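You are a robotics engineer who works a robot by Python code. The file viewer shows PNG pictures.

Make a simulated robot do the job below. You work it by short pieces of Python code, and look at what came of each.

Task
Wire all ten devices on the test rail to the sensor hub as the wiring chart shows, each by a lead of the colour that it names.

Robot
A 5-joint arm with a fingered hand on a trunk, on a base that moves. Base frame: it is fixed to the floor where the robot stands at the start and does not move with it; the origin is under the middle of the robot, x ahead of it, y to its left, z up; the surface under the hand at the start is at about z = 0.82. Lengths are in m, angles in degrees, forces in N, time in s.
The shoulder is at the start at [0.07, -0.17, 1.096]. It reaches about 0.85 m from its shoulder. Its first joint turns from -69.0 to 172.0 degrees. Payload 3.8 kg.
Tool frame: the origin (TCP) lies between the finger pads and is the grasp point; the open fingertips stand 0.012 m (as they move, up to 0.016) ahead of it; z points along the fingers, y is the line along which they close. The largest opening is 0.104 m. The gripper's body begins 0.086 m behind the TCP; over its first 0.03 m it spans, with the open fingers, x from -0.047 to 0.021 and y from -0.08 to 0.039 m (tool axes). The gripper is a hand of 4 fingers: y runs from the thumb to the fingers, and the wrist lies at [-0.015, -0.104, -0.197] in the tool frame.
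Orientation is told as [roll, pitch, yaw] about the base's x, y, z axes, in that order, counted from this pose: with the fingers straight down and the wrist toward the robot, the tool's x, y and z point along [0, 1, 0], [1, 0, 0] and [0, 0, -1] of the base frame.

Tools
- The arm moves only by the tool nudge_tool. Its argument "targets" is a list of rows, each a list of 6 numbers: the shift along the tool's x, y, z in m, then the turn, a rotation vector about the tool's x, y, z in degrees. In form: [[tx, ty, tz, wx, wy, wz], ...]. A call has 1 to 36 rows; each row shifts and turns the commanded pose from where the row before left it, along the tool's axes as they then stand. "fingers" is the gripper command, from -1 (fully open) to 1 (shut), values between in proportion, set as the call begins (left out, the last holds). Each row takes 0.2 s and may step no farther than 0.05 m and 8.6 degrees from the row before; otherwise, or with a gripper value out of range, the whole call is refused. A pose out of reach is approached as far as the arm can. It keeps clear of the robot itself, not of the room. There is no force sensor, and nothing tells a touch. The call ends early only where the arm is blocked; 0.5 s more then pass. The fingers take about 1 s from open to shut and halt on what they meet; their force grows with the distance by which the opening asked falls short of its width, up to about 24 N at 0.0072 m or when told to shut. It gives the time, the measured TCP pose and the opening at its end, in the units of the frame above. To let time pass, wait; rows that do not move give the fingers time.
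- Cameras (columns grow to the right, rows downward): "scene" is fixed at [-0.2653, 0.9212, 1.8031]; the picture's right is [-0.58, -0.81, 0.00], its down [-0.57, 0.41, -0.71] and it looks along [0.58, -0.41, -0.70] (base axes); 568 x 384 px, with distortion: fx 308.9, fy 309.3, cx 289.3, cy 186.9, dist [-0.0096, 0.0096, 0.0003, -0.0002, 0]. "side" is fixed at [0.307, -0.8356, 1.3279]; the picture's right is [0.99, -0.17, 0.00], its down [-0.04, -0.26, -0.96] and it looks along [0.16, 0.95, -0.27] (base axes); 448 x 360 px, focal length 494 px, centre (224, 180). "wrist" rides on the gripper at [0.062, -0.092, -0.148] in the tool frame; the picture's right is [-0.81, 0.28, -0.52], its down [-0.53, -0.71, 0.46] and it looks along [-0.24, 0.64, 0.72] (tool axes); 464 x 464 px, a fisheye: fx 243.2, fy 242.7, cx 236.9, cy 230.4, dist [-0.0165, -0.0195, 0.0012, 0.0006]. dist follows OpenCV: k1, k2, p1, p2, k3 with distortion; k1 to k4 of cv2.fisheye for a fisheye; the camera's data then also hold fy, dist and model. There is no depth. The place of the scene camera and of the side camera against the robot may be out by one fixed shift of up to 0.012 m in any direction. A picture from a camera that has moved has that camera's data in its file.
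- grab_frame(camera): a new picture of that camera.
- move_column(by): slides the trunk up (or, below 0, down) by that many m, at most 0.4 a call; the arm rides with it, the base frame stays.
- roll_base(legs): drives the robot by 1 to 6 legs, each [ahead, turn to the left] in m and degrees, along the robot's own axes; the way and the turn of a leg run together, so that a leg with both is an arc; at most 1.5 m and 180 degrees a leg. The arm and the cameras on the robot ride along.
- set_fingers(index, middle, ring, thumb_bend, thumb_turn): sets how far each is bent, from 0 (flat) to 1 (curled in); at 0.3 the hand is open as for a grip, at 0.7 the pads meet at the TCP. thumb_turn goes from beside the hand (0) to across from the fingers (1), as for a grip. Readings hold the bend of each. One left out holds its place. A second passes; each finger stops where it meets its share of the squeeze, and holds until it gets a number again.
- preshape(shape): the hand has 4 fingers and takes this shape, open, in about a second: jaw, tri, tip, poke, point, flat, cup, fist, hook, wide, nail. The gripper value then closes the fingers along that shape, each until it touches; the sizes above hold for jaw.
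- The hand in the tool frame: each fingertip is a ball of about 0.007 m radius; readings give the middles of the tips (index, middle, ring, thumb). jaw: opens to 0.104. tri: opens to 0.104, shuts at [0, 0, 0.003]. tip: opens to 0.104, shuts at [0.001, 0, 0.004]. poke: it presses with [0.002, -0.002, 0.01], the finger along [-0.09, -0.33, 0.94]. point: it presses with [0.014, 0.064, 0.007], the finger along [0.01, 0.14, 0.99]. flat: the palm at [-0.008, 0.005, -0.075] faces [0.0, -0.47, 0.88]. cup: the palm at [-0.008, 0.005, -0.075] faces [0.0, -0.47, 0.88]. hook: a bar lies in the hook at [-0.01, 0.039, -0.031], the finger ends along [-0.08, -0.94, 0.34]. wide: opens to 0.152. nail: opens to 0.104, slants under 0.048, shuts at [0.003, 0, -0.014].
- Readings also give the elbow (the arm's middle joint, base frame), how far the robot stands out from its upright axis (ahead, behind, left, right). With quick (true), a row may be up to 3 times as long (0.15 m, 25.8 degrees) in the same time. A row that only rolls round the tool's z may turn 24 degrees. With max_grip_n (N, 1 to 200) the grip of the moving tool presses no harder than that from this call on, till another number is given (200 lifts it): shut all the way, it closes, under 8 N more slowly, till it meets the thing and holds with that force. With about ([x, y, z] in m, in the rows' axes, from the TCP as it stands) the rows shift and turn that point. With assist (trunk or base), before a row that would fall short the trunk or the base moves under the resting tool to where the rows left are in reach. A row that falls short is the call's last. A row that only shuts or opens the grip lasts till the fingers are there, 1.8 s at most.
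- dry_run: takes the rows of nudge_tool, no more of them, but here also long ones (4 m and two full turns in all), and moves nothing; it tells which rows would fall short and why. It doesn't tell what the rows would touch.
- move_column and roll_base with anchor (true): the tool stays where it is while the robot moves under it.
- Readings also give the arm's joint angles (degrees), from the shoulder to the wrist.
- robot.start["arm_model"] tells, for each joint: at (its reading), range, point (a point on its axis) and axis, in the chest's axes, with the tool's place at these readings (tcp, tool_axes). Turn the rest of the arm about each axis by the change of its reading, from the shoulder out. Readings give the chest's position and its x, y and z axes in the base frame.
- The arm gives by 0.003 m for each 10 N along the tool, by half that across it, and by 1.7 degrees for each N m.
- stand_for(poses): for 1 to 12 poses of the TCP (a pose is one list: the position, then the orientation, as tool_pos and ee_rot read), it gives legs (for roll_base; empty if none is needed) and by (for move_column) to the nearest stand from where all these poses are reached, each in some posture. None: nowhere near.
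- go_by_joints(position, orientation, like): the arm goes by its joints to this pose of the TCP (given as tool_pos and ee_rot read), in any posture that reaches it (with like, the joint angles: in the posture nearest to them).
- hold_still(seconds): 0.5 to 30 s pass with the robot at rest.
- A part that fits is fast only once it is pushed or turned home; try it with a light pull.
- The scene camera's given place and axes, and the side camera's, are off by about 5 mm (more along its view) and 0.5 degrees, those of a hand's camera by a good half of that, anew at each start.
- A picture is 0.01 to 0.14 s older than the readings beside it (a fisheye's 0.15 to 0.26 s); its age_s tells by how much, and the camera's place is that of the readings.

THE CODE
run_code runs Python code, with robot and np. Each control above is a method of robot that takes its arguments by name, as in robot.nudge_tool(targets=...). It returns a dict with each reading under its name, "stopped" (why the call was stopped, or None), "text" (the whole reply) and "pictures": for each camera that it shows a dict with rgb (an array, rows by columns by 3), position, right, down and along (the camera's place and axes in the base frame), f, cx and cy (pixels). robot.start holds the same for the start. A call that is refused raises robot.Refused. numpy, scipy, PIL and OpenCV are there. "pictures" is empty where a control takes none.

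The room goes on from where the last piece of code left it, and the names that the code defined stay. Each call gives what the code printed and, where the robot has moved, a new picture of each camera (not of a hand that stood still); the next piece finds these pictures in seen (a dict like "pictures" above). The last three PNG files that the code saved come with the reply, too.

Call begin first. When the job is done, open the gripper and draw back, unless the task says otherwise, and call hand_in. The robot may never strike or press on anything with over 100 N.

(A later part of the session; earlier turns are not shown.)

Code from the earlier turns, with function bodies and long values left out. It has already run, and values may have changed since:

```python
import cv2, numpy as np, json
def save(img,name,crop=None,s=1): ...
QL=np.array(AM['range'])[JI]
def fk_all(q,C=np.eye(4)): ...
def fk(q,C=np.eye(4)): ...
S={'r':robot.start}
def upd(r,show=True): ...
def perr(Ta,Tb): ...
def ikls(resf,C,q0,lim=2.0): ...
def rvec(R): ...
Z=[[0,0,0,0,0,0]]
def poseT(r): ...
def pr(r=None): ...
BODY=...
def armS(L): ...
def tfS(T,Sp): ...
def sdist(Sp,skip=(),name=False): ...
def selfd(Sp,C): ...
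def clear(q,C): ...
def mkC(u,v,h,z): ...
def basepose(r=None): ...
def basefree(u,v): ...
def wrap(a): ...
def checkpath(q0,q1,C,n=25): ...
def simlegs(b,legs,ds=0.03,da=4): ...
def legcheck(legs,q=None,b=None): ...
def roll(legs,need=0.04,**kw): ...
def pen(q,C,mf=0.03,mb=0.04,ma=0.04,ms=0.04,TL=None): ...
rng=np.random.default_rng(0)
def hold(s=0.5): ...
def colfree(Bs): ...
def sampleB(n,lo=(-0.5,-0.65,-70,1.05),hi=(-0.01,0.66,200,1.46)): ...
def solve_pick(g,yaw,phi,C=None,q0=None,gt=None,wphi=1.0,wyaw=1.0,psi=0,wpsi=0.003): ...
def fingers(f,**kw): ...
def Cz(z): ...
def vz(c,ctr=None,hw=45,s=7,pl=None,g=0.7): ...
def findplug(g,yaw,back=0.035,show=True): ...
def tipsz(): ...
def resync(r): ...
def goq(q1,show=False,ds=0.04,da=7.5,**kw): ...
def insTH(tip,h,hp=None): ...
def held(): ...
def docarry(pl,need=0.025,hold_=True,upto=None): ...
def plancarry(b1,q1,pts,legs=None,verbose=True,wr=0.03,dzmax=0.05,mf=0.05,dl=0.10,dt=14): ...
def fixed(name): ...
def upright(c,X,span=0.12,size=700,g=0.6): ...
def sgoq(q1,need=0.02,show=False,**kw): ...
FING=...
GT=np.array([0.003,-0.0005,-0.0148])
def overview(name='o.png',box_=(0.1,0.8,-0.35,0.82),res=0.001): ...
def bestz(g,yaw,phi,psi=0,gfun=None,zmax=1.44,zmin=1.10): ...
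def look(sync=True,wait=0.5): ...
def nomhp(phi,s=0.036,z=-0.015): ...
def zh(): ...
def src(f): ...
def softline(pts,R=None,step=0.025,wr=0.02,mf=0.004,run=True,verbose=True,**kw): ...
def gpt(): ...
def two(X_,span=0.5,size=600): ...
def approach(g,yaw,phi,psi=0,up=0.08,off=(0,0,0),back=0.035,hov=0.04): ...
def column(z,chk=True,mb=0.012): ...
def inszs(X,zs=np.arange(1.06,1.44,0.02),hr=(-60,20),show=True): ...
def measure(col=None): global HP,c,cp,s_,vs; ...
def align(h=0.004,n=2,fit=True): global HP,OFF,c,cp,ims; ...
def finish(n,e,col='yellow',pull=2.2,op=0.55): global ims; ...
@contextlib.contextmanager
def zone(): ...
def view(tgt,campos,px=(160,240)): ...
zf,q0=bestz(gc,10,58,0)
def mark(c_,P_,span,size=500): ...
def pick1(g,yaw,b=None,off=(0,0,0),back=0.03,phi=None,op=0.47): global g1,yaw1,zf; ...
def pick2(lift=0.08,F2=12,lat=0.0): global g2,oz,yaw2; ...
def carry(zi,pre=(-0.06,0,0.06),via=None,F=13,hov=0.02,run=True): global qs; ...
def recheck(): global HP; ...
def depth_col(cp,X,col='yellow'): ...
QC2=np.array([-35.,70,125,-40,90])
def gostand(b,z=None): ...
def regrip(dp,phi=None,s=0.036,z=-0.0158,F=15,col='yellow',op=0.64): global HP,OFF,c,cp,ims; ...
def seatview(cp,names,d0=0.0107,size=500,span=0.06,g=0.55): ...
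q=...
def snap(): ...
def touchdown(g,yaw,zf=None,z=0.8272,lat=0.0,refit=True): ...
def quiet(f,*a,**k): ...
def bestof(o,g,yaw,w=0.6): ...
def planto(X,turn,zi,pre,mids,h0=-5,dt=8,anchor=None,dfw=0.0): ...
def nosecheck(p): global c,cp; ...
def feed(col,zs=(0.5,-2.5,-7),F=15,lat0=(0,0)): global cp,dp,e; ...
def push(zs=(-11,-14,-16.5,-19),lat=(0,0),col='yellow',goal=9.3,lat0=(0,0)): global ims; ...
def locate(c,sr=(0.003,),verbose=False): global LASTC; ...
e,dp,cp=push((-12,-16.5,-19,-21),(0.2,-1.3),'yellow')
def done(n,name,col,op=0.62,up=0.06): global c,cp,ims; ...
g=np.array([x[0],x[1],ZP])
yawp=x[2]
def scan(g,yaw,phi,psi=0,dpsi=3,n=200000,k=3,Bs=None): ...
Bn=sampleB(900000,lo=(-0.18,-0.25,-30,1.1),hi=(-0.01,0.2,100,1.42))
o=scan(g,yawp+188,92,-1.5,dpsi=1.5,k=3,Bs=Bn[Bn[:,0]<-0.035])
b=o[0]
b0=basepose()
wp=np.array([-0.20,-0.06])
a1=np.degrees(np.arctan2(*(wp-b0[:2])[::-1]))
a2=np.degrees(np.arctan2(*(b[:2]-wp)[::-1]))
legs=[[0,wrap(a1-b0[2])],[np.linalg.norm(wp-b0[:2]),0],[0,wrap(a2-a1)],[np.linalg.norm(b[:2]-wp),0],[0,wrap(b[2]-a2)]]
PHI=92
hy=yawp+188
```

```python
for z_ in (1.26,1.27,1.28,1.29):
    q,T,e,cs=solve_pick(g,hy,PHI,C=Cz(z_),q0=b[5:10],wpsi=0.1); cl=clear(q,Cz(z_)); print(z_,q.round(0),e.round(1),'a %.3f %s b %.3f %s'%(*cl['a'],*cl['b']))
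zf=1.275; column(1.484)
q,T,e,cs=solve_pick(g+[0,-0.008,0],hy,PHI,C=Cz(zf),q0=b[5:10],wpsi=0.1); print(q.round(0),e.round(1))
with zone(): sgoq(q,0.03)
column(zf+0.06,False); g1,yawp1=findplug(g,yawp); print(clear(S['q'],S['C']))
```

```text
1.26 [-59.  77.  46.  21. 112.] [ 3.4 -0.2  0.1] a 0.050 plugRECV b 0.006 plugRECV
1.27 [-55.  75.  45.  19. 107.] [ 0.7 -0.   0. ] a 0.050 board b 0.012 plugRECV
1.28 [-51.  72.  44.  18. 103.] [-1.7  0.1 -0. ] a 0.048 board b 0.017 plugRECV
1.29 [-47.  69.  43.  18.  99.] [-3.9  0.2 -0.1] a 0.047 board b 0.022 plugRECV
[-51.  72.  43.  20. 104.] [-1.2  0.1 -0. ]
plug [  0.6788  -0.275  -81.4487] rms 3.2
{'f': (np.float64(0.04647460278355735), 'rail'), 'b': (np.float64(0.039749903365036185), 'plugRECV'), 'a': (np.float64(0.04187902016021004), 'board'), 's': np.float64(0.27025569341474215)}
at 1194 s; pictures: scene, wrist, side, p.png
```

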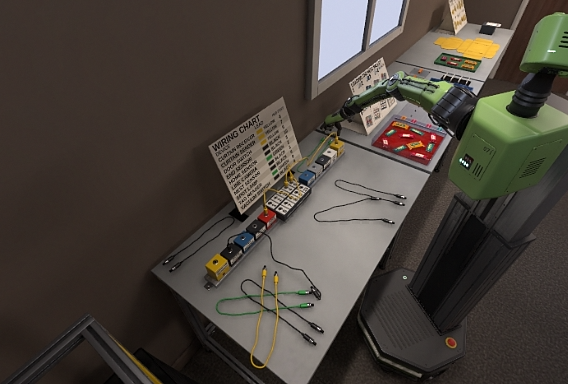

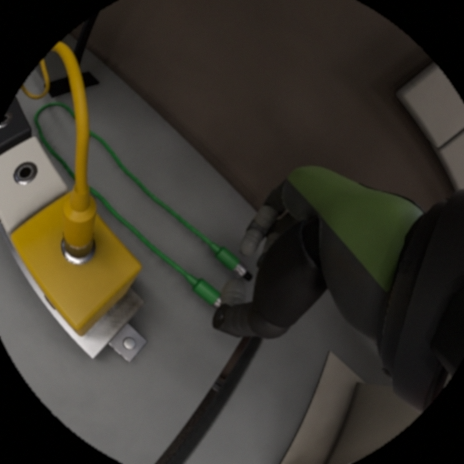

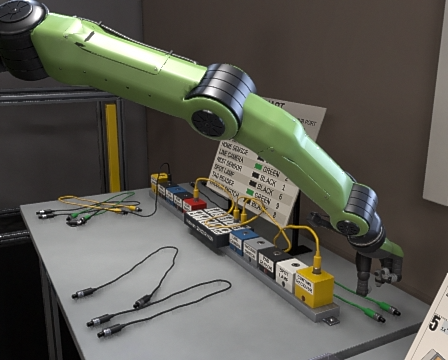

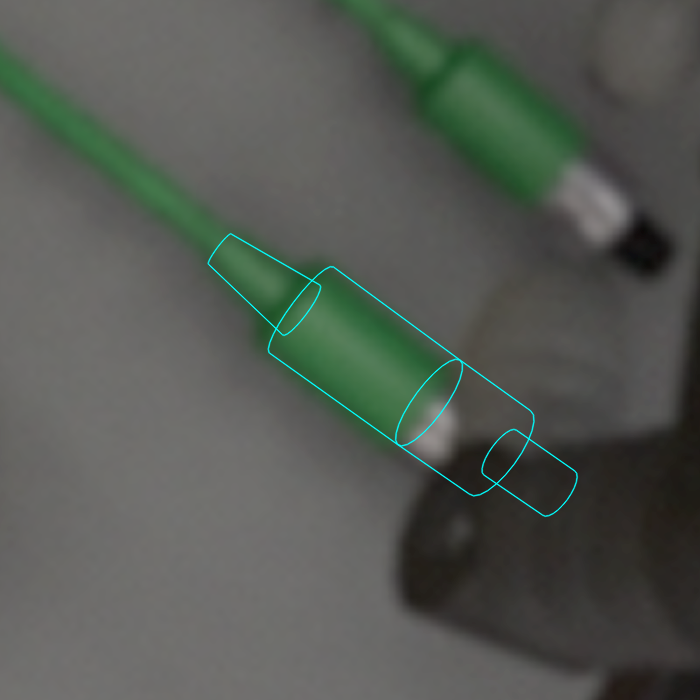

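```python
def descend(g,yaw,phi,zf,z=0.8272,wpsi=0.15):
    q,T,e,cs=solve_pick(np.array([g[0],g[1],z]),yaw,phi,C=Cz(zf),q0=S['q'],wpsi=wpsi); goq(q); print('e',e.round(1))
    column(zf+0.012,False); column(zf+0.004,False); d=zf-S['C'][2,3]; r=robot.move_column(by=float(d)); upd(r,False); S['C']=S['C'].copy(); S['C'][2,3]+=d; S['Tc']=S['Tc'].copy(); S['Tc'][2,3]+=d
    hold(); print('stopped',r['stopped'],'tips',tipsz()[[0,3]],'lag',perr(S['Tc'],poseT(S['r']))[:3].round(1))
fingers(0.56); descend(g1+[0.0005,0.0005,0],102,92,1.279)
c=look(False); a=vz(c,np.array([235,270.]),60,4)
fingers(1.0,max_grip_n=5); hold(); column(S['C'][2,3]+0.02,False); robot.nudge_tool(targets=Z,fingers=1.0,max_grip_n=11); c=look(); print(S['r']['opening'])
save(np.hstack([a,vz(c,np.array([235,270.]),60,4)]),'a.png')
```

```text
open 0.0225 tips [[0.0027, 0.0195, -0.0131], [-0.0092, -0.0038, -0.0472]] [0.0029, -0.0185, -0.0145]
e [-2.1  0.2 -0.1]
stopped None tips [0.8278 0.8289] lag [-0.3 -0.1  1.2]
open 0.0141 tips [[0.0036, 0.0119, -0.0139], [-0.0092, -0.0038, -0.0472]] [0.0021, -0.0145, -0.0146]
0.0086
at 1202 s; pictures: scene, wrist, side, a.png
```

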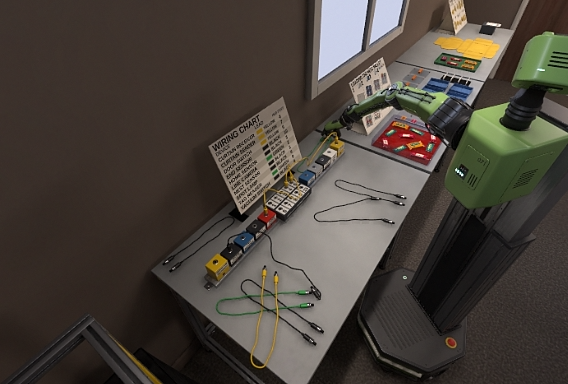

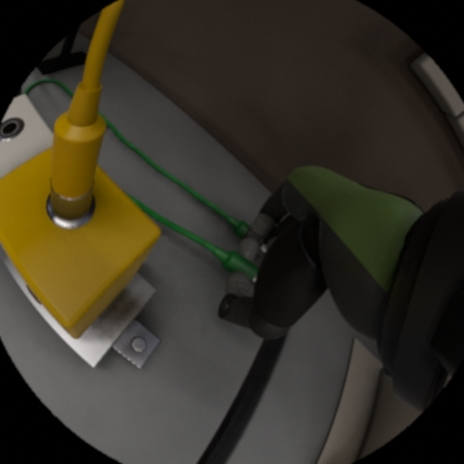

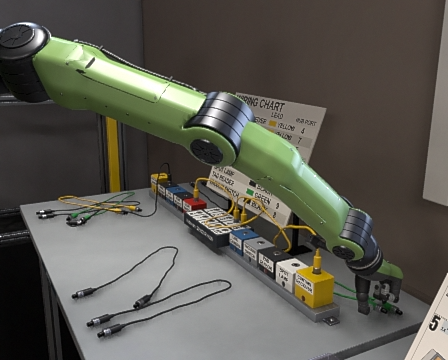

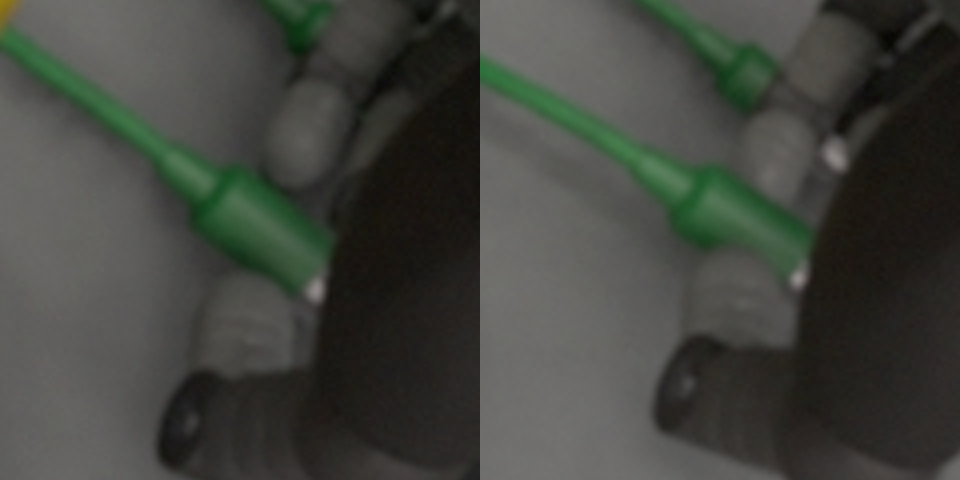

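```python
column(1.40,False); column(1.484,False); print(held(),gpt())
Rh=insTH(np.zeros(3),-20,nomhp(75))[:3,:3]
def simline(segs):
    sv={k:(v.copy() if hasattr(v,'copy') else v) for k,v in S.items()}; out=[]
    try:
        for pts,R in segs:
            qs=softline(pts,R=R,run=False,step=0.02); out+=qs; S['q']=qs[-1]; S['Tc']=fk(qs[-1],S['C'])
    finally: S.update(sv)
    d=np.abs(np.diff(np.array([S['q']]+out),axis=0)).max(1); print('max dq',d.max().round(1),'min f',min(clear(q,S['C'])['f'][0] for q in out)); return out
qs=simline([([(0.675,-0.22,1.15),(0.66,-0.2,1.35),(0.65,-0.24,1.52)],Rh),([(0.62,-0.28,1.54),(0.48,-0.27,1.54)],Rh),([(0.42,-0.1,1.54),(0.42,0.3,1.52)],insTH(np.zeros(3),20,nomhp(75))[:3,:3])])
```

```text
True [ 0.6798 -0.2749  1.0318]
softline end [ 21.  94.   6. 111.  79.] [ 0.674 -0.132  1.57 ] x [-0.89  0.21 -0.41] z [ 0.34  0.89 -0.29] clear 0.029 self 0.263 f 0.069
softline end [115.  91.   6. 111. 140.] [ 0.502 -0.356  1.663] x [-0.8  -0.13 -0.58] z [-0.54  0.56  0.63] clear 0.046 self 0.283 f 0.181
softline end [  2. 135. 118.  27.  64.] [0.42  0.303 1.521] x [-0.43 -0.55 -0.71] z [ 0.43  0.57 -0.7 ] clear 0.055 self 0.208 f 0.339
max dq 23.4 min f 0.019621226112786834
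at 1205 s; pictures: scene, wrist, side
```

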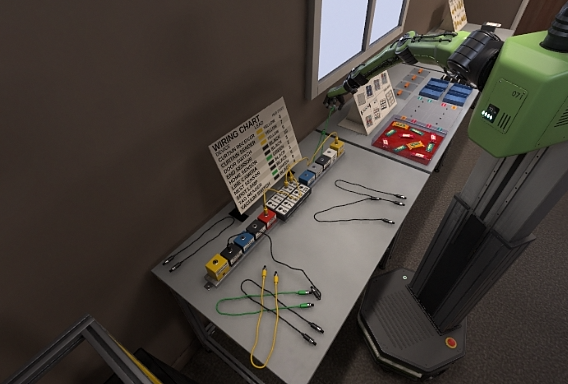

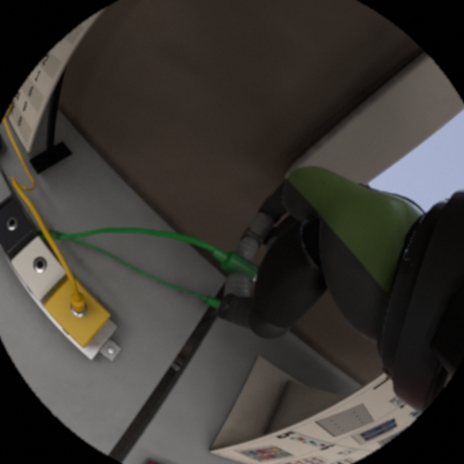

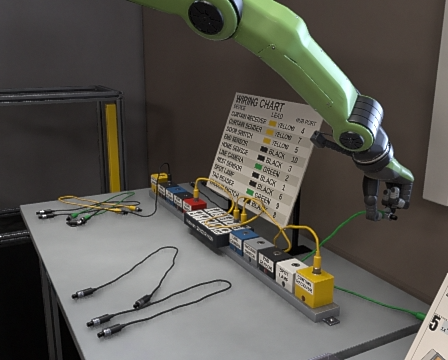

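```python
def gik(p,C,xdir=(0,0,-1),wx=0.05,q0s=None,n=12,qref=None,wq=0.0003):
    qref=S['q'] if qref is None else qref; out=[]
    for k in range(n):
        q0=qref if k==0 else np.clip(qref+rng.normal(0,45,5),QL[:,0]+10,QL[:,1]-10)
        q,c_=ikls(lambda T,q:np.r_[T[:3,:3]@GT+T[:3,3]-p,(T[:3,0]-np.array(xdir))*wx,pen(q,C,0.04,0.05,0.06,0.06)*4,(q-qref)*wq,np.maximum(0,25-q[2])*2e-3]*100,C,q0,8); out.append((c_,q))
    out.sort(key=lambda t:t[0]); q=out[0][1]; T=fk(q,C); print('gik %.1f'%out[0][0],q.round(0),(T@np.r_[GT,1])[:3].round(3),'x',T[:3,0].round(2),'z',T[:3,2].round(2)); return q
b0=basepose(); b1=b0.copy(); b1[2]-=54; b1[3]=1.484
q1=gik(np.array([0.66,-0.22,1.50]),mkC(*b1),qref=np.array([50,20,70,-30,20.]))
pl=plancarry(b1,q1,[S['Tc'][:3,3],(0.675,-0.2,1.2),fk(q1,mkC(*b1))[:3,3]],legs=[[0,-54]],dt=6,mf=0.04,wr=0.015)
print(colfree(simlegs(b0,[[0,-54]])).min())
```

```text
gik 5.2 [ 45.  12. 106. -55. -70.] [ 0.661 -0.221  1.5  ] x [ 0.12  0.18 -0.98] z [ 0.75 -0.67 -0.03]
0 [ 0. -6.] z 1.48 [-48.  71.  42.  30. 106.] [ 0.67 -0.23  1.03] [ 0.64 -0.31  1.03] rot 15 d [-0.2  0.9 -0.2] clr 0.019
1 [ 0. -6.] z 1.48 [-37.  72.  39.  45. 109.] [ 0.67 -0.21  1.08] [ 0.64 -0.28  1.08] rot 40 d [-0.3  1.   0.1] clr 0.027
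2 [ 0. -6.] z 1.48 [-33.  80.  50.  49.  61.] [ 0.69 -0.18  1.14] [ 0.67 -0.26  1.14] rot 49 d [-0.6  0.6 -0.5] clr 0.036
3 [ 0. -6.] z 1.48 [-25.  81.  62.  44.  51.] [ 0.7  -0.16  1.19] [ 0.67 -0.24  1.19] rot 55 d [-0.6  0.5 -0.7] clr 0.046
4 [ 0. -6.] z 1.48 [-17.  80.  72.  38.  32.] [ 0.7  -0.16  1.25] [ 0.67 -0.24  1.25] rot 59 d [-0.3  0.4 -0.8] clr 0.058
5 [ 0. -6.] z 1.48 [  0.  64. 109. -40.   1.] [ 0.69 -0.17  1.31] [ 0.67 -0.25  1.31] rot 21 d [ 0.1  0.2 -1. ] clr 0.051
6 [ 0. -6.] z 1.48 [ 15.  48. 111. -43. -20.] [ 0.69 -0.18  1.36] [ 0.66 -0.25  1.36] rot 16 d [ 0.3  0.2 -0.9] clr 0.068
7 [ 0. -6.] z 1.48 [ 27.  33. 110. -45. -40.] [ 0.69 -0.18  1.42] [ 0.66 -0.26  1.42] rot 12 d [ 0.4  0.1 -0.9] clr 0.070
8 [ 0. -6.] z 1.48 [ 39.  19. 108. -51. -59.] [ 0.69 -0.19  1.47] [ 0.66 -0.27  1.47] rot 5 d [ 0.4  0.  -0.9] clr 0.068
steps 9 worst 0.019 last 0.067 dq [  6.  -6.  -2.  -4. -11.] box [ 0.64 -0.31  1.02] [ 0.71 -0.16  1.47]
0.14925202666141868
at 1205 s; pictures: none, as the robot has not moved
```

```python
softline([(0.655,-0.20,1.06)],step=0.015)
pl=plancarry(b1,q1,[S['Tc'][:3,3],(0.66,-0.19,1.2),fk(q1,mkC(*b1))[:3,3]],legs=[[0,-54]],dt=6,mf=0.05,wr=0.02)
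if pl['worst']>0.03:
    ok=docarry(pl); goq(q1,ds=0.03,da=6); hold(1.0); print(S['r']['opening']); save(two([0.66,-0.2,1.1],0.8),'a.png')
```

```text
softline end [-62.  82.  49.  33. 120.] [ 0.656 -0.2    1.059] x [-0.32  0.93  0.18] z [-0.24  0.11 -0.97] clear 0.031 self 0.273 f 0.033
0 [ 0. -6.] z 1.48 [-49.  75.  42.  47. 123.] [ 0.65 -0.16  1.06] [ 0.63 -0.24  1.06] rot 24 d [-0.3  1.   0.1] clr 0.032
1 [ 0. -6.] z 1.48 [-42.  80.  44.  57.  81.] [ 0.66 -0.16  1.11] [ 0.64 -0.23  1.11] rot 39 d [-0.7  0.6 -0.2] clr 0.041
2 [ 0. -6.] z 1.48 [-35.  85.  51.  56.  74.] [ 0.67 -0.15  1.17] [ 0.65 -0.23  1.17] rot 48 d [-0.8  0.6 -0.3] clr 0.047
3 [ 0. -6.] z 1.48 [-26.  85.  59.  53.  63.] [ 0.68 -0.15  1.22] [ 0.66 -0.23  1.22] rot 56 d [-0.7  0.5 -0.5] clr 0.055
4 [ 0. -6.] z 1.48 [-16.  83.  69.  46.  43.] [ 0.69 -0.16  1.27] [ 0.66 -0.23  1.27] rot 61 d [-0.4  0.5 -0.7] clr 0.065
5 [ 0. -6.] z 1.48 [-10.  81.  87.  22.  19.] [ 0.7  -0.16  1.32] [ 0.67 -0.24  1.32] rot 55 d [-0.   0.3 -0.9] clr 0.066
6 [ 0. -6.] z 1.48 [ 11.  54. 112. -35. -14.] [ 0.68 -0.18  1.37] [ 0.66 -0.25  1.37] rot 25 d [ 0.3  0.2 -0.9] clr 0.065
7 [ 0. -6.] z 1.48 [ 26.  34. 111. -43. -37.] [ 0.68 -0.18  1.43] [ 0.66 -0.26  1.43] rot 17 d [ 0.4  0.1 -0.9] clr 0.076
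8 [ 0. -6.] z 1.48 [ 39.  19. 108. -50. -58.] [ 0.68 -0.19  1.48] [ 0.66 -0.26  1.48] rot 7 d [ 0.4  0.  -0.9] clr 0.070
steps 9 worst 0.032 last 0.067 dq [  6.  -6.  -2.  -5. -12.] box [ 0.63 -0.26  1.05] [ 0.7  -0.15  1.48]
trunk moved 0.004033333333333333
t 1236.1 stop None tcp [ 0.656  -0.2669  1.4761] open 0.0082 q [ 38.6  18.8 108.1 -50.  -58.4] chest [-0.0458  0.0336  1.4848] hd 2.16
0.0082
at 1238 s; pictures: scene, wrist, side, a.png
```

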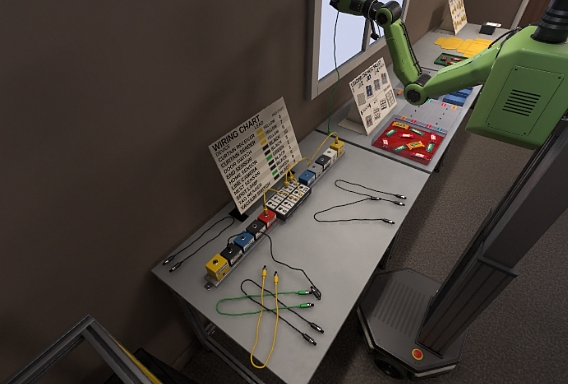

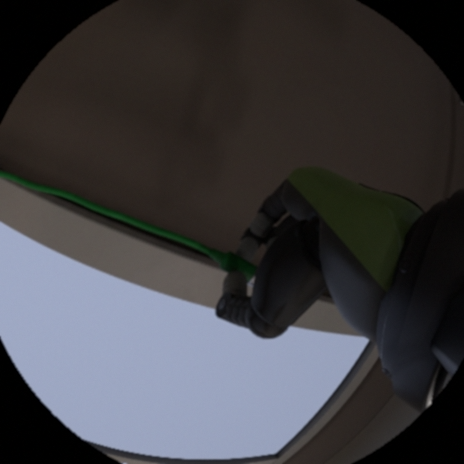

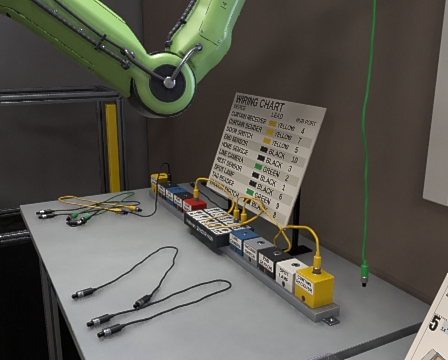

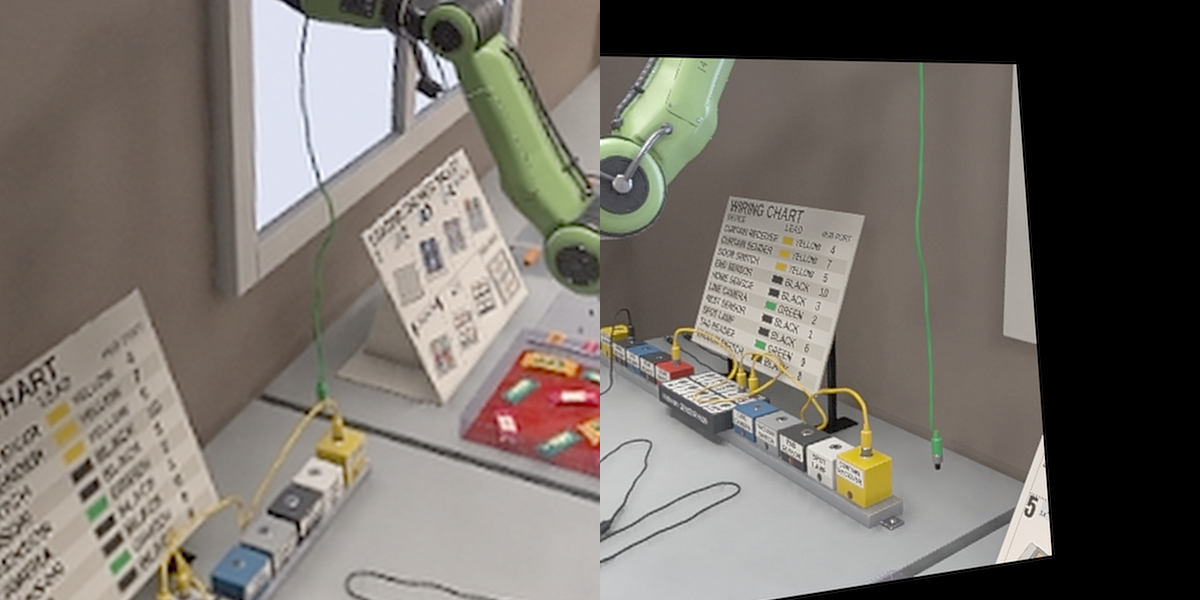

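```python
softline([(0.66,-0.24,1.58),(0.65,-0.27,1.62),(0.50,-0.25,1.62),(0.47,-0.18,1.60)],step=0.012,wr=0.03); hold(1.0)
print(held()); 
for k in range(5): r=robot.roll_base(legs=[[0,11.]]); resync(r)
hold(2.0); pr(); print(gpt()); save(two([0.45,0.3,1.0],0.8),'a.png')
```

```text
softline end [  61.    7.  140. -111.  -74.] [ 0.473 -0.18   1.601] x [ 0.02  0.22 -0.98] z [ 0.75 -0.65 -0.13] clear 0.118 self 0.131 f 0.259
True
t 1258.3 stop None tcp [0.4413 0.3367 1.6017] open 0.008 q [  61.4    7.3  140.2 -111.6  -73.8] chest [-0.0449  0.0335  1.4846] hd 57.05
[0.4268 0.3363 1.6002]
at 1259 s; pictures: scene, wrist, side, a.png
```

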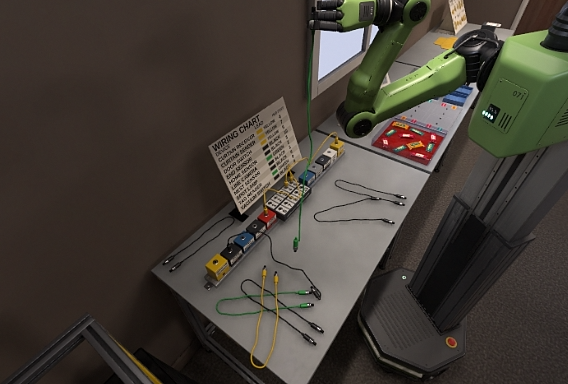

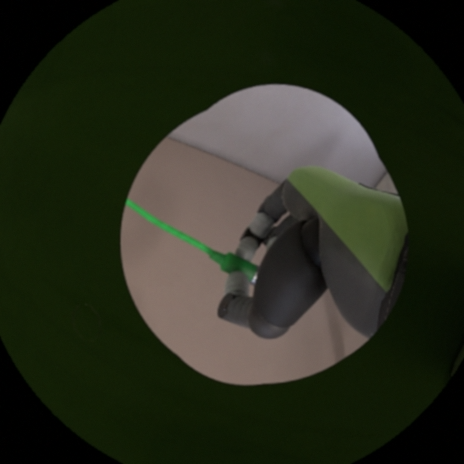

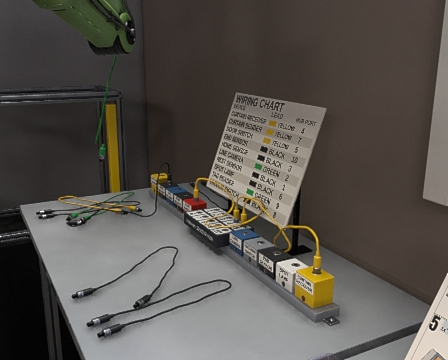

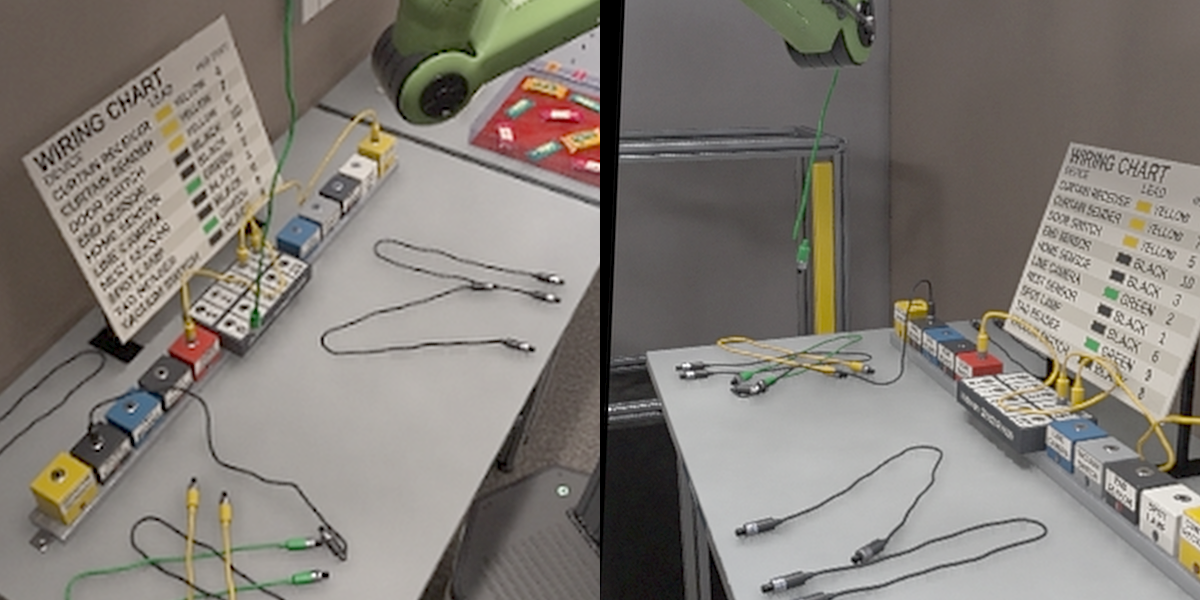

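```python
QL0=QL.copy()
def pen(q,C,mf=0.03,mb=0.04,ma=0.04,ms=0.04,TL=None):
    T,L=TL or fk_all(q,C); a=armS(L); b=tfS(T,BODY); f=tfS(T,FING)
    al=np.vstack([f,b,a]); d=sdist(al); nf=len(f); nb=len(b)
    return np.r_[max(0,mf-d[:nf].min()),max(0,mb-d[nf:nf+nb].min()),max(0,ma-d[nf+nb:].min()),max(0,ms-selfd(np.vstack([a[6:],b,f]),C).min())+0.001*max(0,-q[3]-95)+0.001*max(0,q[2]-132)]
q=gik(np.array([0.45,0.41,1.50]),S['C'],n=6); print(checkpath(S['q'],q,S['C']))
goq(q,ds=0.008,da=2); 
def farplug(col='green'):
    out=[]
    for nm in ('scene','side'):
        out.append(fixed(nm))
    return out
ims=[]
for k in range(3):
    hold(8); ims.append(upright(fixed('side'),np.array([0.45,0.41,0.95]),0.4,400)['rgb'])
ims.append(upright(fixed('scene'),np.array([0.45,0.41,0.95]),0.4,400)['rgb']); save(np.hstack(ims),'a.png'); print(S['r']['opening'])
```

```text
gik 0.6 [ 43.   3. 132. -90. -86.] [0.45  0.41  1.501] x [-0.08 -0.05 -1.  ] z [ 0.95  0.3  -0.09]
0.12638045760113442
0.0083
at 1289 s; pictures: scene, wrist, side, a.png
```

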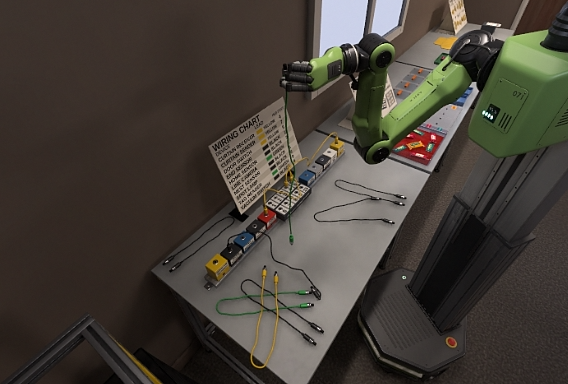

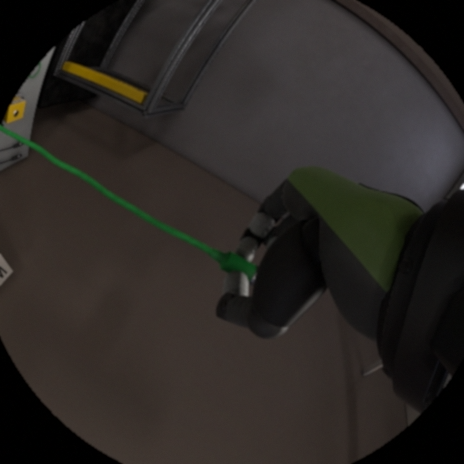

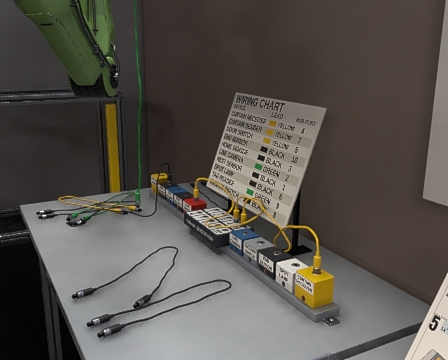

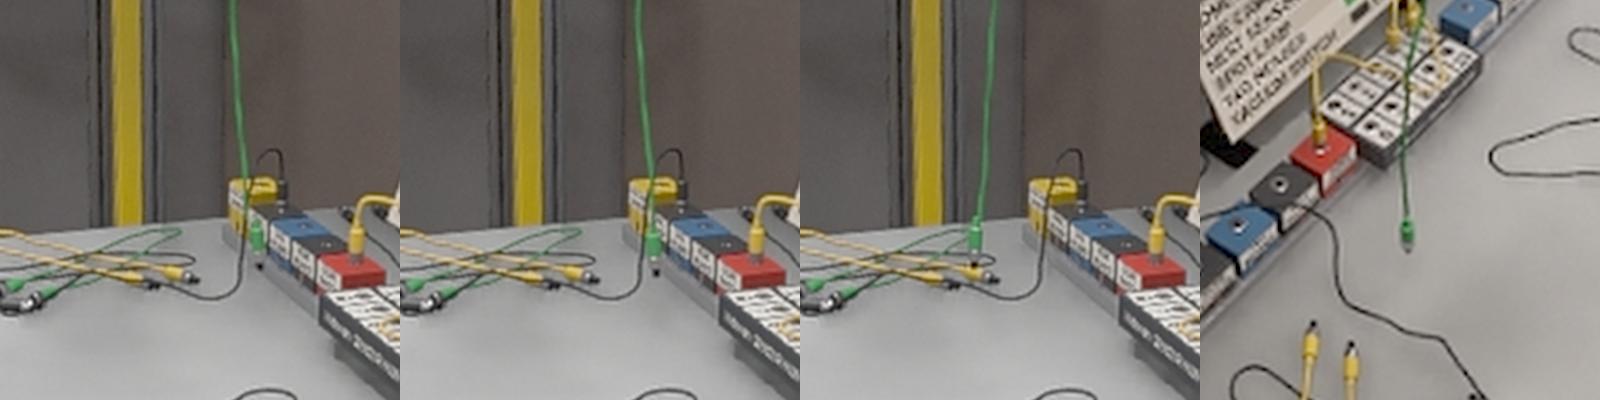

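```python
Ra=insTH(np.zeros(3),35,nomhp(80))[:3,:3]; Rb=insTH(np.zeros(3),60,nomhp(55))[:3,:3]
column(1.425,False); hold(0.5)
segs=[([(0.45,0.33,1.36),(0.45,0.26,1.285),(0.40,0.225,1.215)],Ra),([(0.31,0.22,1.125),(0.255,0.26,1.05),(0.25,0.36,0.94),(0.25,0.41,0.885)],Rb)]
qs=simline(segs); print(np.array(qs)[::4].round(0))
```

```text
softline end [  10.   19.  140. -103.  -53.] [0.441 0.26  1.183] x [-0.63 -0.2  -0.75] z [ 0.78 -0.15 -0.61] clear 0.229 self 0.105 f 0.287
softline end [ -3. -13.  92. -48. -45.] [0.261 0.404 0.882] x [-0.96 -0.   -0.29] z [ 0.29  0.04 -0.96] clear 0.116 self 0.019 f 0.055
max dq 32.5 min f 0.05479982502821807
[[  43.    4.  133.  -95.  -85.]
 [  33.   11.  140.  -95.  -75.]
 [  25.   18.  140.  -95.  -62.]
 [  17.   23.  140.  -97.  -56.]
 [  10.   19.  140. -103.  -53.]
 [   1.   13.  140.  -95.  -50.]
 [  -4.    4.  140. -102.  -52.]
 [  -8.    1.  139.  -99.  -22.]
 [  -8.   -4.  132.  -95.  -12.]
 [  -4.   -7.  115.  -86.  -16.]
 [  -3.  -12.  100.  -63.  -45.]]
at 1293 s; pictures: scene, wrist, side
```

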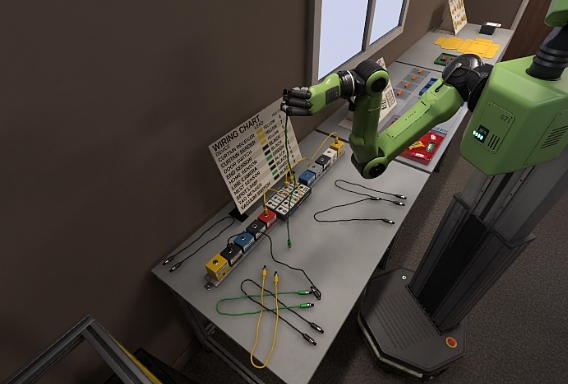

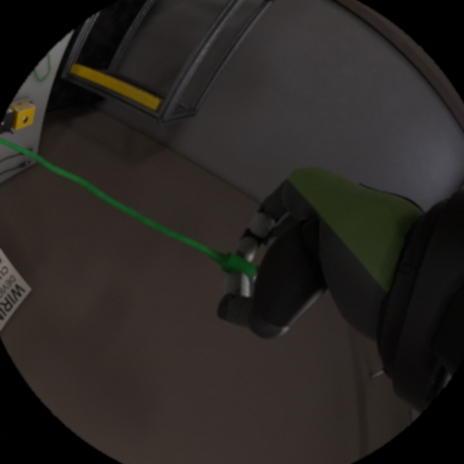

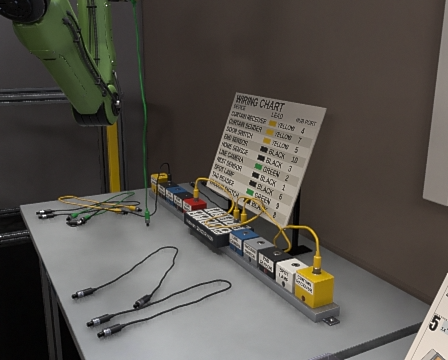

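```python
print(legcheck([[-0.22,0]]))
column(S['C'][2,3]-0.012,False)
for k in range(5):
    r=robot.roll_base(legs=[[-0.044,0]]); resync(r); column(S['C'][2,3]-0.04,False)
print(gpt(),held())
segs=[([(0.27,0.225,1.15),(0.225,0.27,1.08)],Ra),([(0.22,0.36,0.98),(0.225,0.42,0.90)],Rb)]
qs=simline(segs); print(np.array(qs)[::4].round(0)); save(two([0.38,0.32,0.9],0.6),'a.png')
```

```text
(np.float64(0.12681986166218484), np.float64(-0.021562738956533656), array([-0.164 , -0.1505, 57.0453]))
[0.3319 0.2242 1.2289] True
softline end [ 26. -17. 131. -91. -99.] [0.225 0.27  1.08 ] x [-0.25 -0.31 -0.92] z [ 0.79  0.47 -0.38] clear 0.071 self 0.045 f 0.250
softline end [  32.  -17.   81.  -62. -100.] [0.225 0.42  0.9  ] x [-0.28 -0.54 -0.8 ] z [ 0.71  0.44 -0.55] clear 0.098 self 0.045 f 0.066
max dq 7.4 min f 0.06587469294344445
[[  42.    2.  132.  -93.  -86.]
 [  35.   -5.  136.  -95.  -86.]
 [  29.  -13.  134.  -95.  -95.]
 [  26.  -17.  124.  -88.  -99.]
 [  26.  -18.  109.  -79. -100.]
 [  28.  -18.   94.  -68. -100.]]
at 1308 s; pictures: scene, wrist, side, a.png
```

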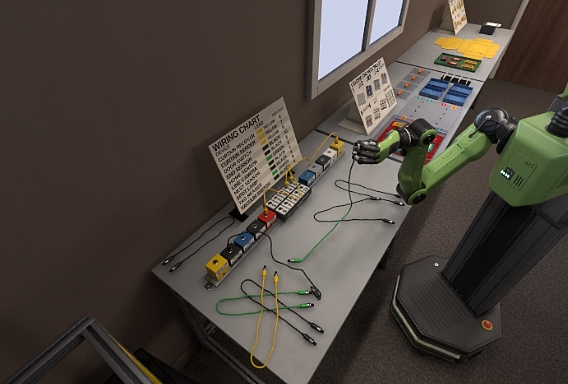

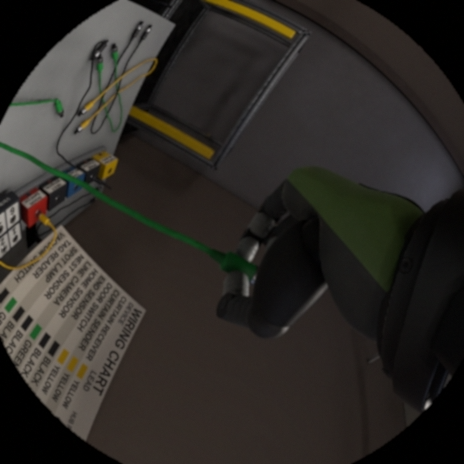

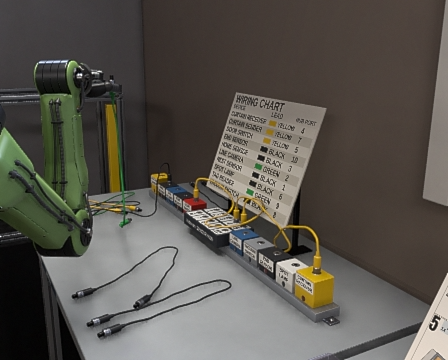

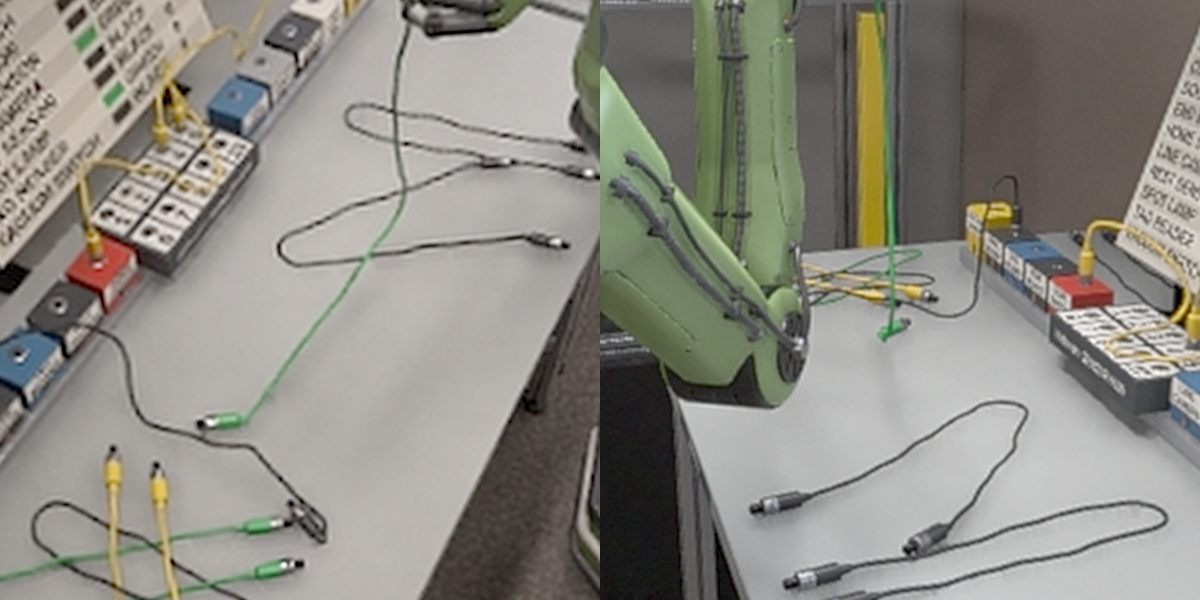

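```python
softline([(0.34,0.15,1.225)],step=0.012)
b0=basepose(); b1=b0.copy(); b1[2]+=24; b1[3]=1.28; C1=mkC(*b1)
q1=ikls(lambda T,q:np.r_[T[:3,:3]@GT+T[:3,3]-[0.225,0.40,0.90],rvec(T[:3,:3]@Rb.T)*0.02,pen(q,C1,0.03,0.04,0.05,0.06)*3]*100,C1,np.array([30,0,90,-60,-90.]),5)[0]; print(q1.round(0),clear(q1,C1))
pl=plancarry(b1,q1,[S['Tc'][:3,3],(0.29,0.17,1.15),(0.23,0.23,1.08),(0.225,0.33,0.98),fk(q1,C1)[:3,3]],legs=[[0,24]],dt=3,mf=0.03,wr=0.015)
print(min(basefree(x[0],x[1]) for x in simlegs(b0,[[0,24]])),colfree(simlegs(b0,[[0,24]])).min())
```

```text
softline end [ 40.  14. 140. -95. -73.] [0.348 0.158 1.225] x [-0.13  0.01 -0.99] z [ 0.98  0.18 -0.13] clear 0.098 self 0.132 f 0.391
[  8.  14.  97. -38. -66.] {'f': (np.float64(0.07000180371808723), 'table'), 'b': (np.float64(0.07185331109814448), 'table'), 'a': (np.float64(0.07539103515493001), 'table'), 's': np.float64(0.08654713506965127)}
0 [0. 3.] z 1.23 [ 39.  13. 136. -95. -69.] [0.37 0.17 1.2 ] [0.36 0.2  1.21] rot 6 d [ 0.1  0.1 -1. ] clr 0.095
1 [0. 3.] z 1.23 [ 32.  13. 138. -95. -64.] [0.34 0.19 1.15] [0.32 0.22 1.16] rot 11 d [ 0.   0.1 -1. ] clr 0.075
2 [0. 3.] z 1.24 [ 26.  10. 138. -95. -63.] [0.31 0.22 1.11] [0.29 0.24 1.11] rot 15 d [-0.1 -0.  -1. ] clr 0.061
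3 [0. 3.] z 1.25 [ 22.   6. 136. -95. -61.] [0.27 0.25 1.07] [0.24 0.27 1.08] rot 20 d [-0.2 -0.1 -1. ] clr 0.056
4 [0. 3.] z 1.26 [ 19.   6. 133. -95. -66.] [0.25 0.27 1.04] [0.22 0.29 1.04] rot 20 d [-0.2 -0.2 -1. ] clr 0.059
5 [0. 3.] z 1.26 [  5.   9. 128. -64. -68.] [0.24 0.3  1.  ] [0.22 0.32 1.01] rot 7 d [-0.  -0.1 -1. ] clr 0.050
6 [0. 3.] z 1.27 [  4.  11. 117. -52. -67.] [0.24 0.34 0.96] [0.22 0.36 0.96] rot 4 d [ 0.  -0.1 -1. ] clr 0.056
7 [0. 3.] z 1.28 [  6.  13. 104. -43. -66.] [0.25 0.38 0.91] [0.22 0.4  0.92] rot 1 d [ 0.  -0.1 -1. ] clr 0.065
steps 8 worst 0.050 last 0.070 dq [ 1.  1. -7.  5.  1.] box [0.22 0.17 0.91] [0.37 0.4  1.21]
-0.009320174591330388 0.21226210077952545
at 1310 s; pictures: scene, wrist, side
```

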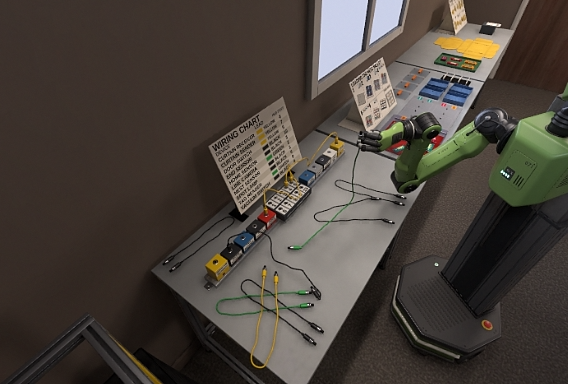

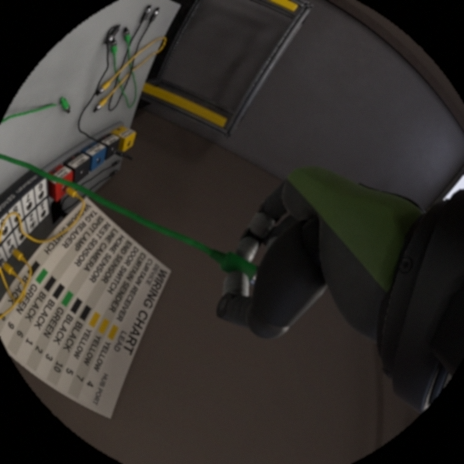

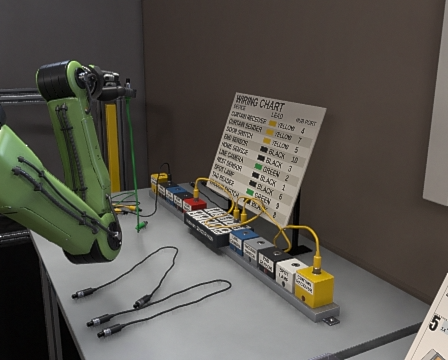

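```python
legs=[[-0.07,0],[0,21]]; b1=np.r_[simlegs(b0,legs)[-1],1.28]; C1=mkC(*b1)
q1=ikls(lambda T,q:np.r_[T[:3,:3]@GT+T[:3,3]-[0.225,0.40,0.90],rvec(T[:3,:3]@Rb.T)*0.02,pen(q,C1,0.03,0.04,0.05,0.06)*3]*100,C1,q1,5)[0]
pl=plancarry(b1,q1,[S['Tc'][:3,3],(0.29,0.17,1.15),(0.23,0.23,1.08),(0.225,0.33,0.98),fk(q1,C1)[:3,3]],legs=legs,dt=3,dl=0.035,mf=0.03,wr=0.015,verbose=False)
print(basefree(*b1[:2])); ok=docarry(pl); goq(q1,ds=0.02); hold(); print(S['r']['opening']); save(two([0.3,0.32,0.86],0.5),'a.png')
```

```text
steps 9 worst 0.053 last 0.068 dq [ 2.  1. -7.  5.  0.] box [0.21 0.16 0.91] [0.37 0.4  1.22]
0.015049999773904144
t 1336.5 stop None tcp [0.2149 0.4045 0.9203] open 0.0082 q [ 21.5   8.8  85.8 -43.4 -73.2] chest [-0.2027 -0.2087  1.2781] hd 78.45
0.0082
at 1338 s; pictures: scene, wrist, side, a.png
```

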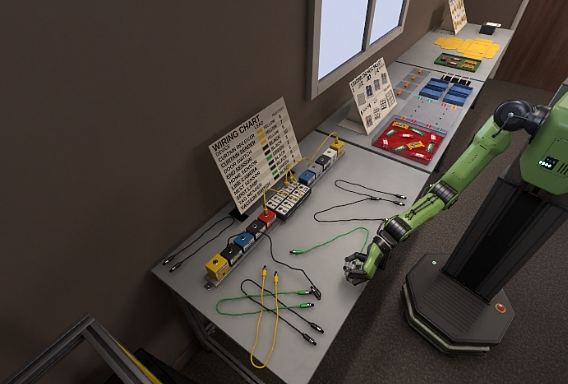

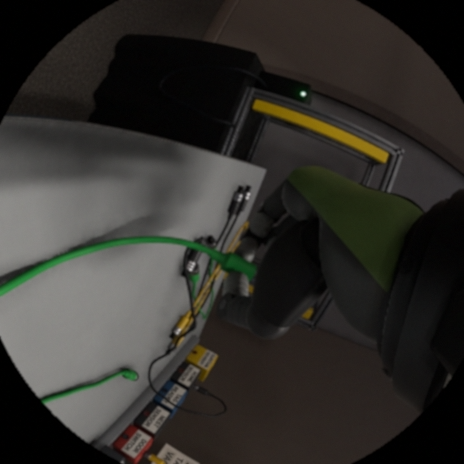

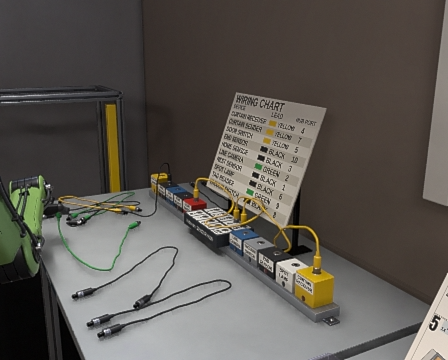

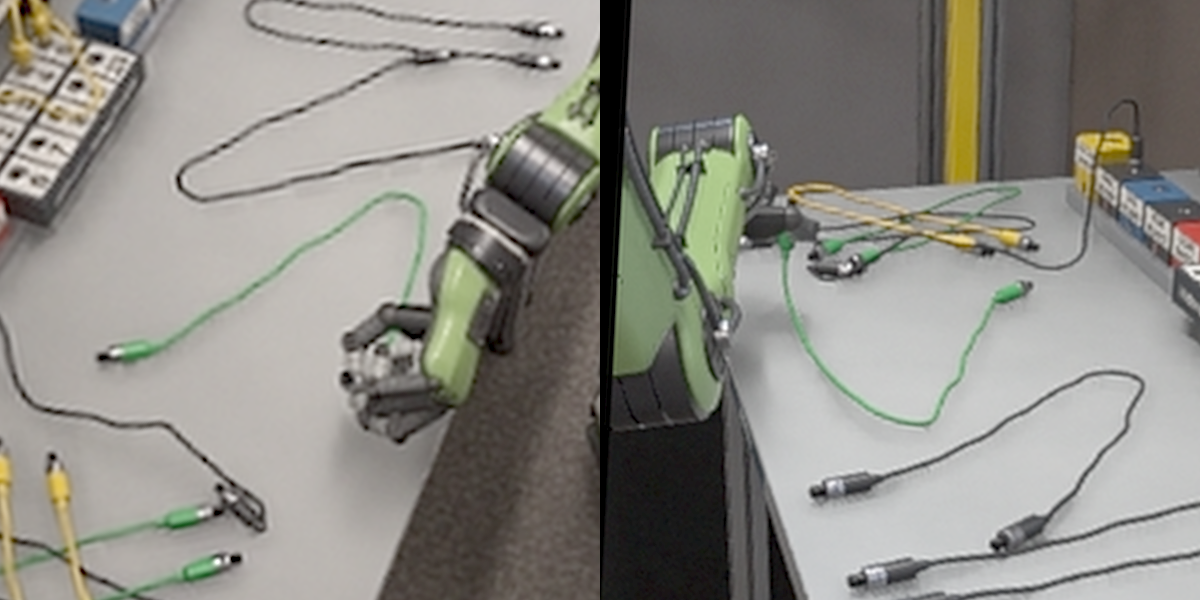

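```python
softline([(0.25,0.415,0.865),(0.255,0.42,0.848)],R=insTH(np.zeros(3),65,nomhp(30))[:3,:3],step=0.008,wr=0.03)
fingers(0.5); hold(0.5); column(S['C'][2,3]+0.12,False); PHI=66
c=look(); overview()
```

```text
softline end [ 48.  10.  38. -53. -81.] [0.254 0.42  0.848] x [-0.36 -0.74 -0.57] z [ 0.75  0.13 -0.65] clear 0.048 self 0.092 f 0.006
open 0.0258 tips [[0.0016, 0.0196, -0.0143], [-0.009, -0.0043, -0.0483]] [0.002, -0.0216, -0.0145]
at 1345 s; pictures: scene, wrist, side, o.png
```

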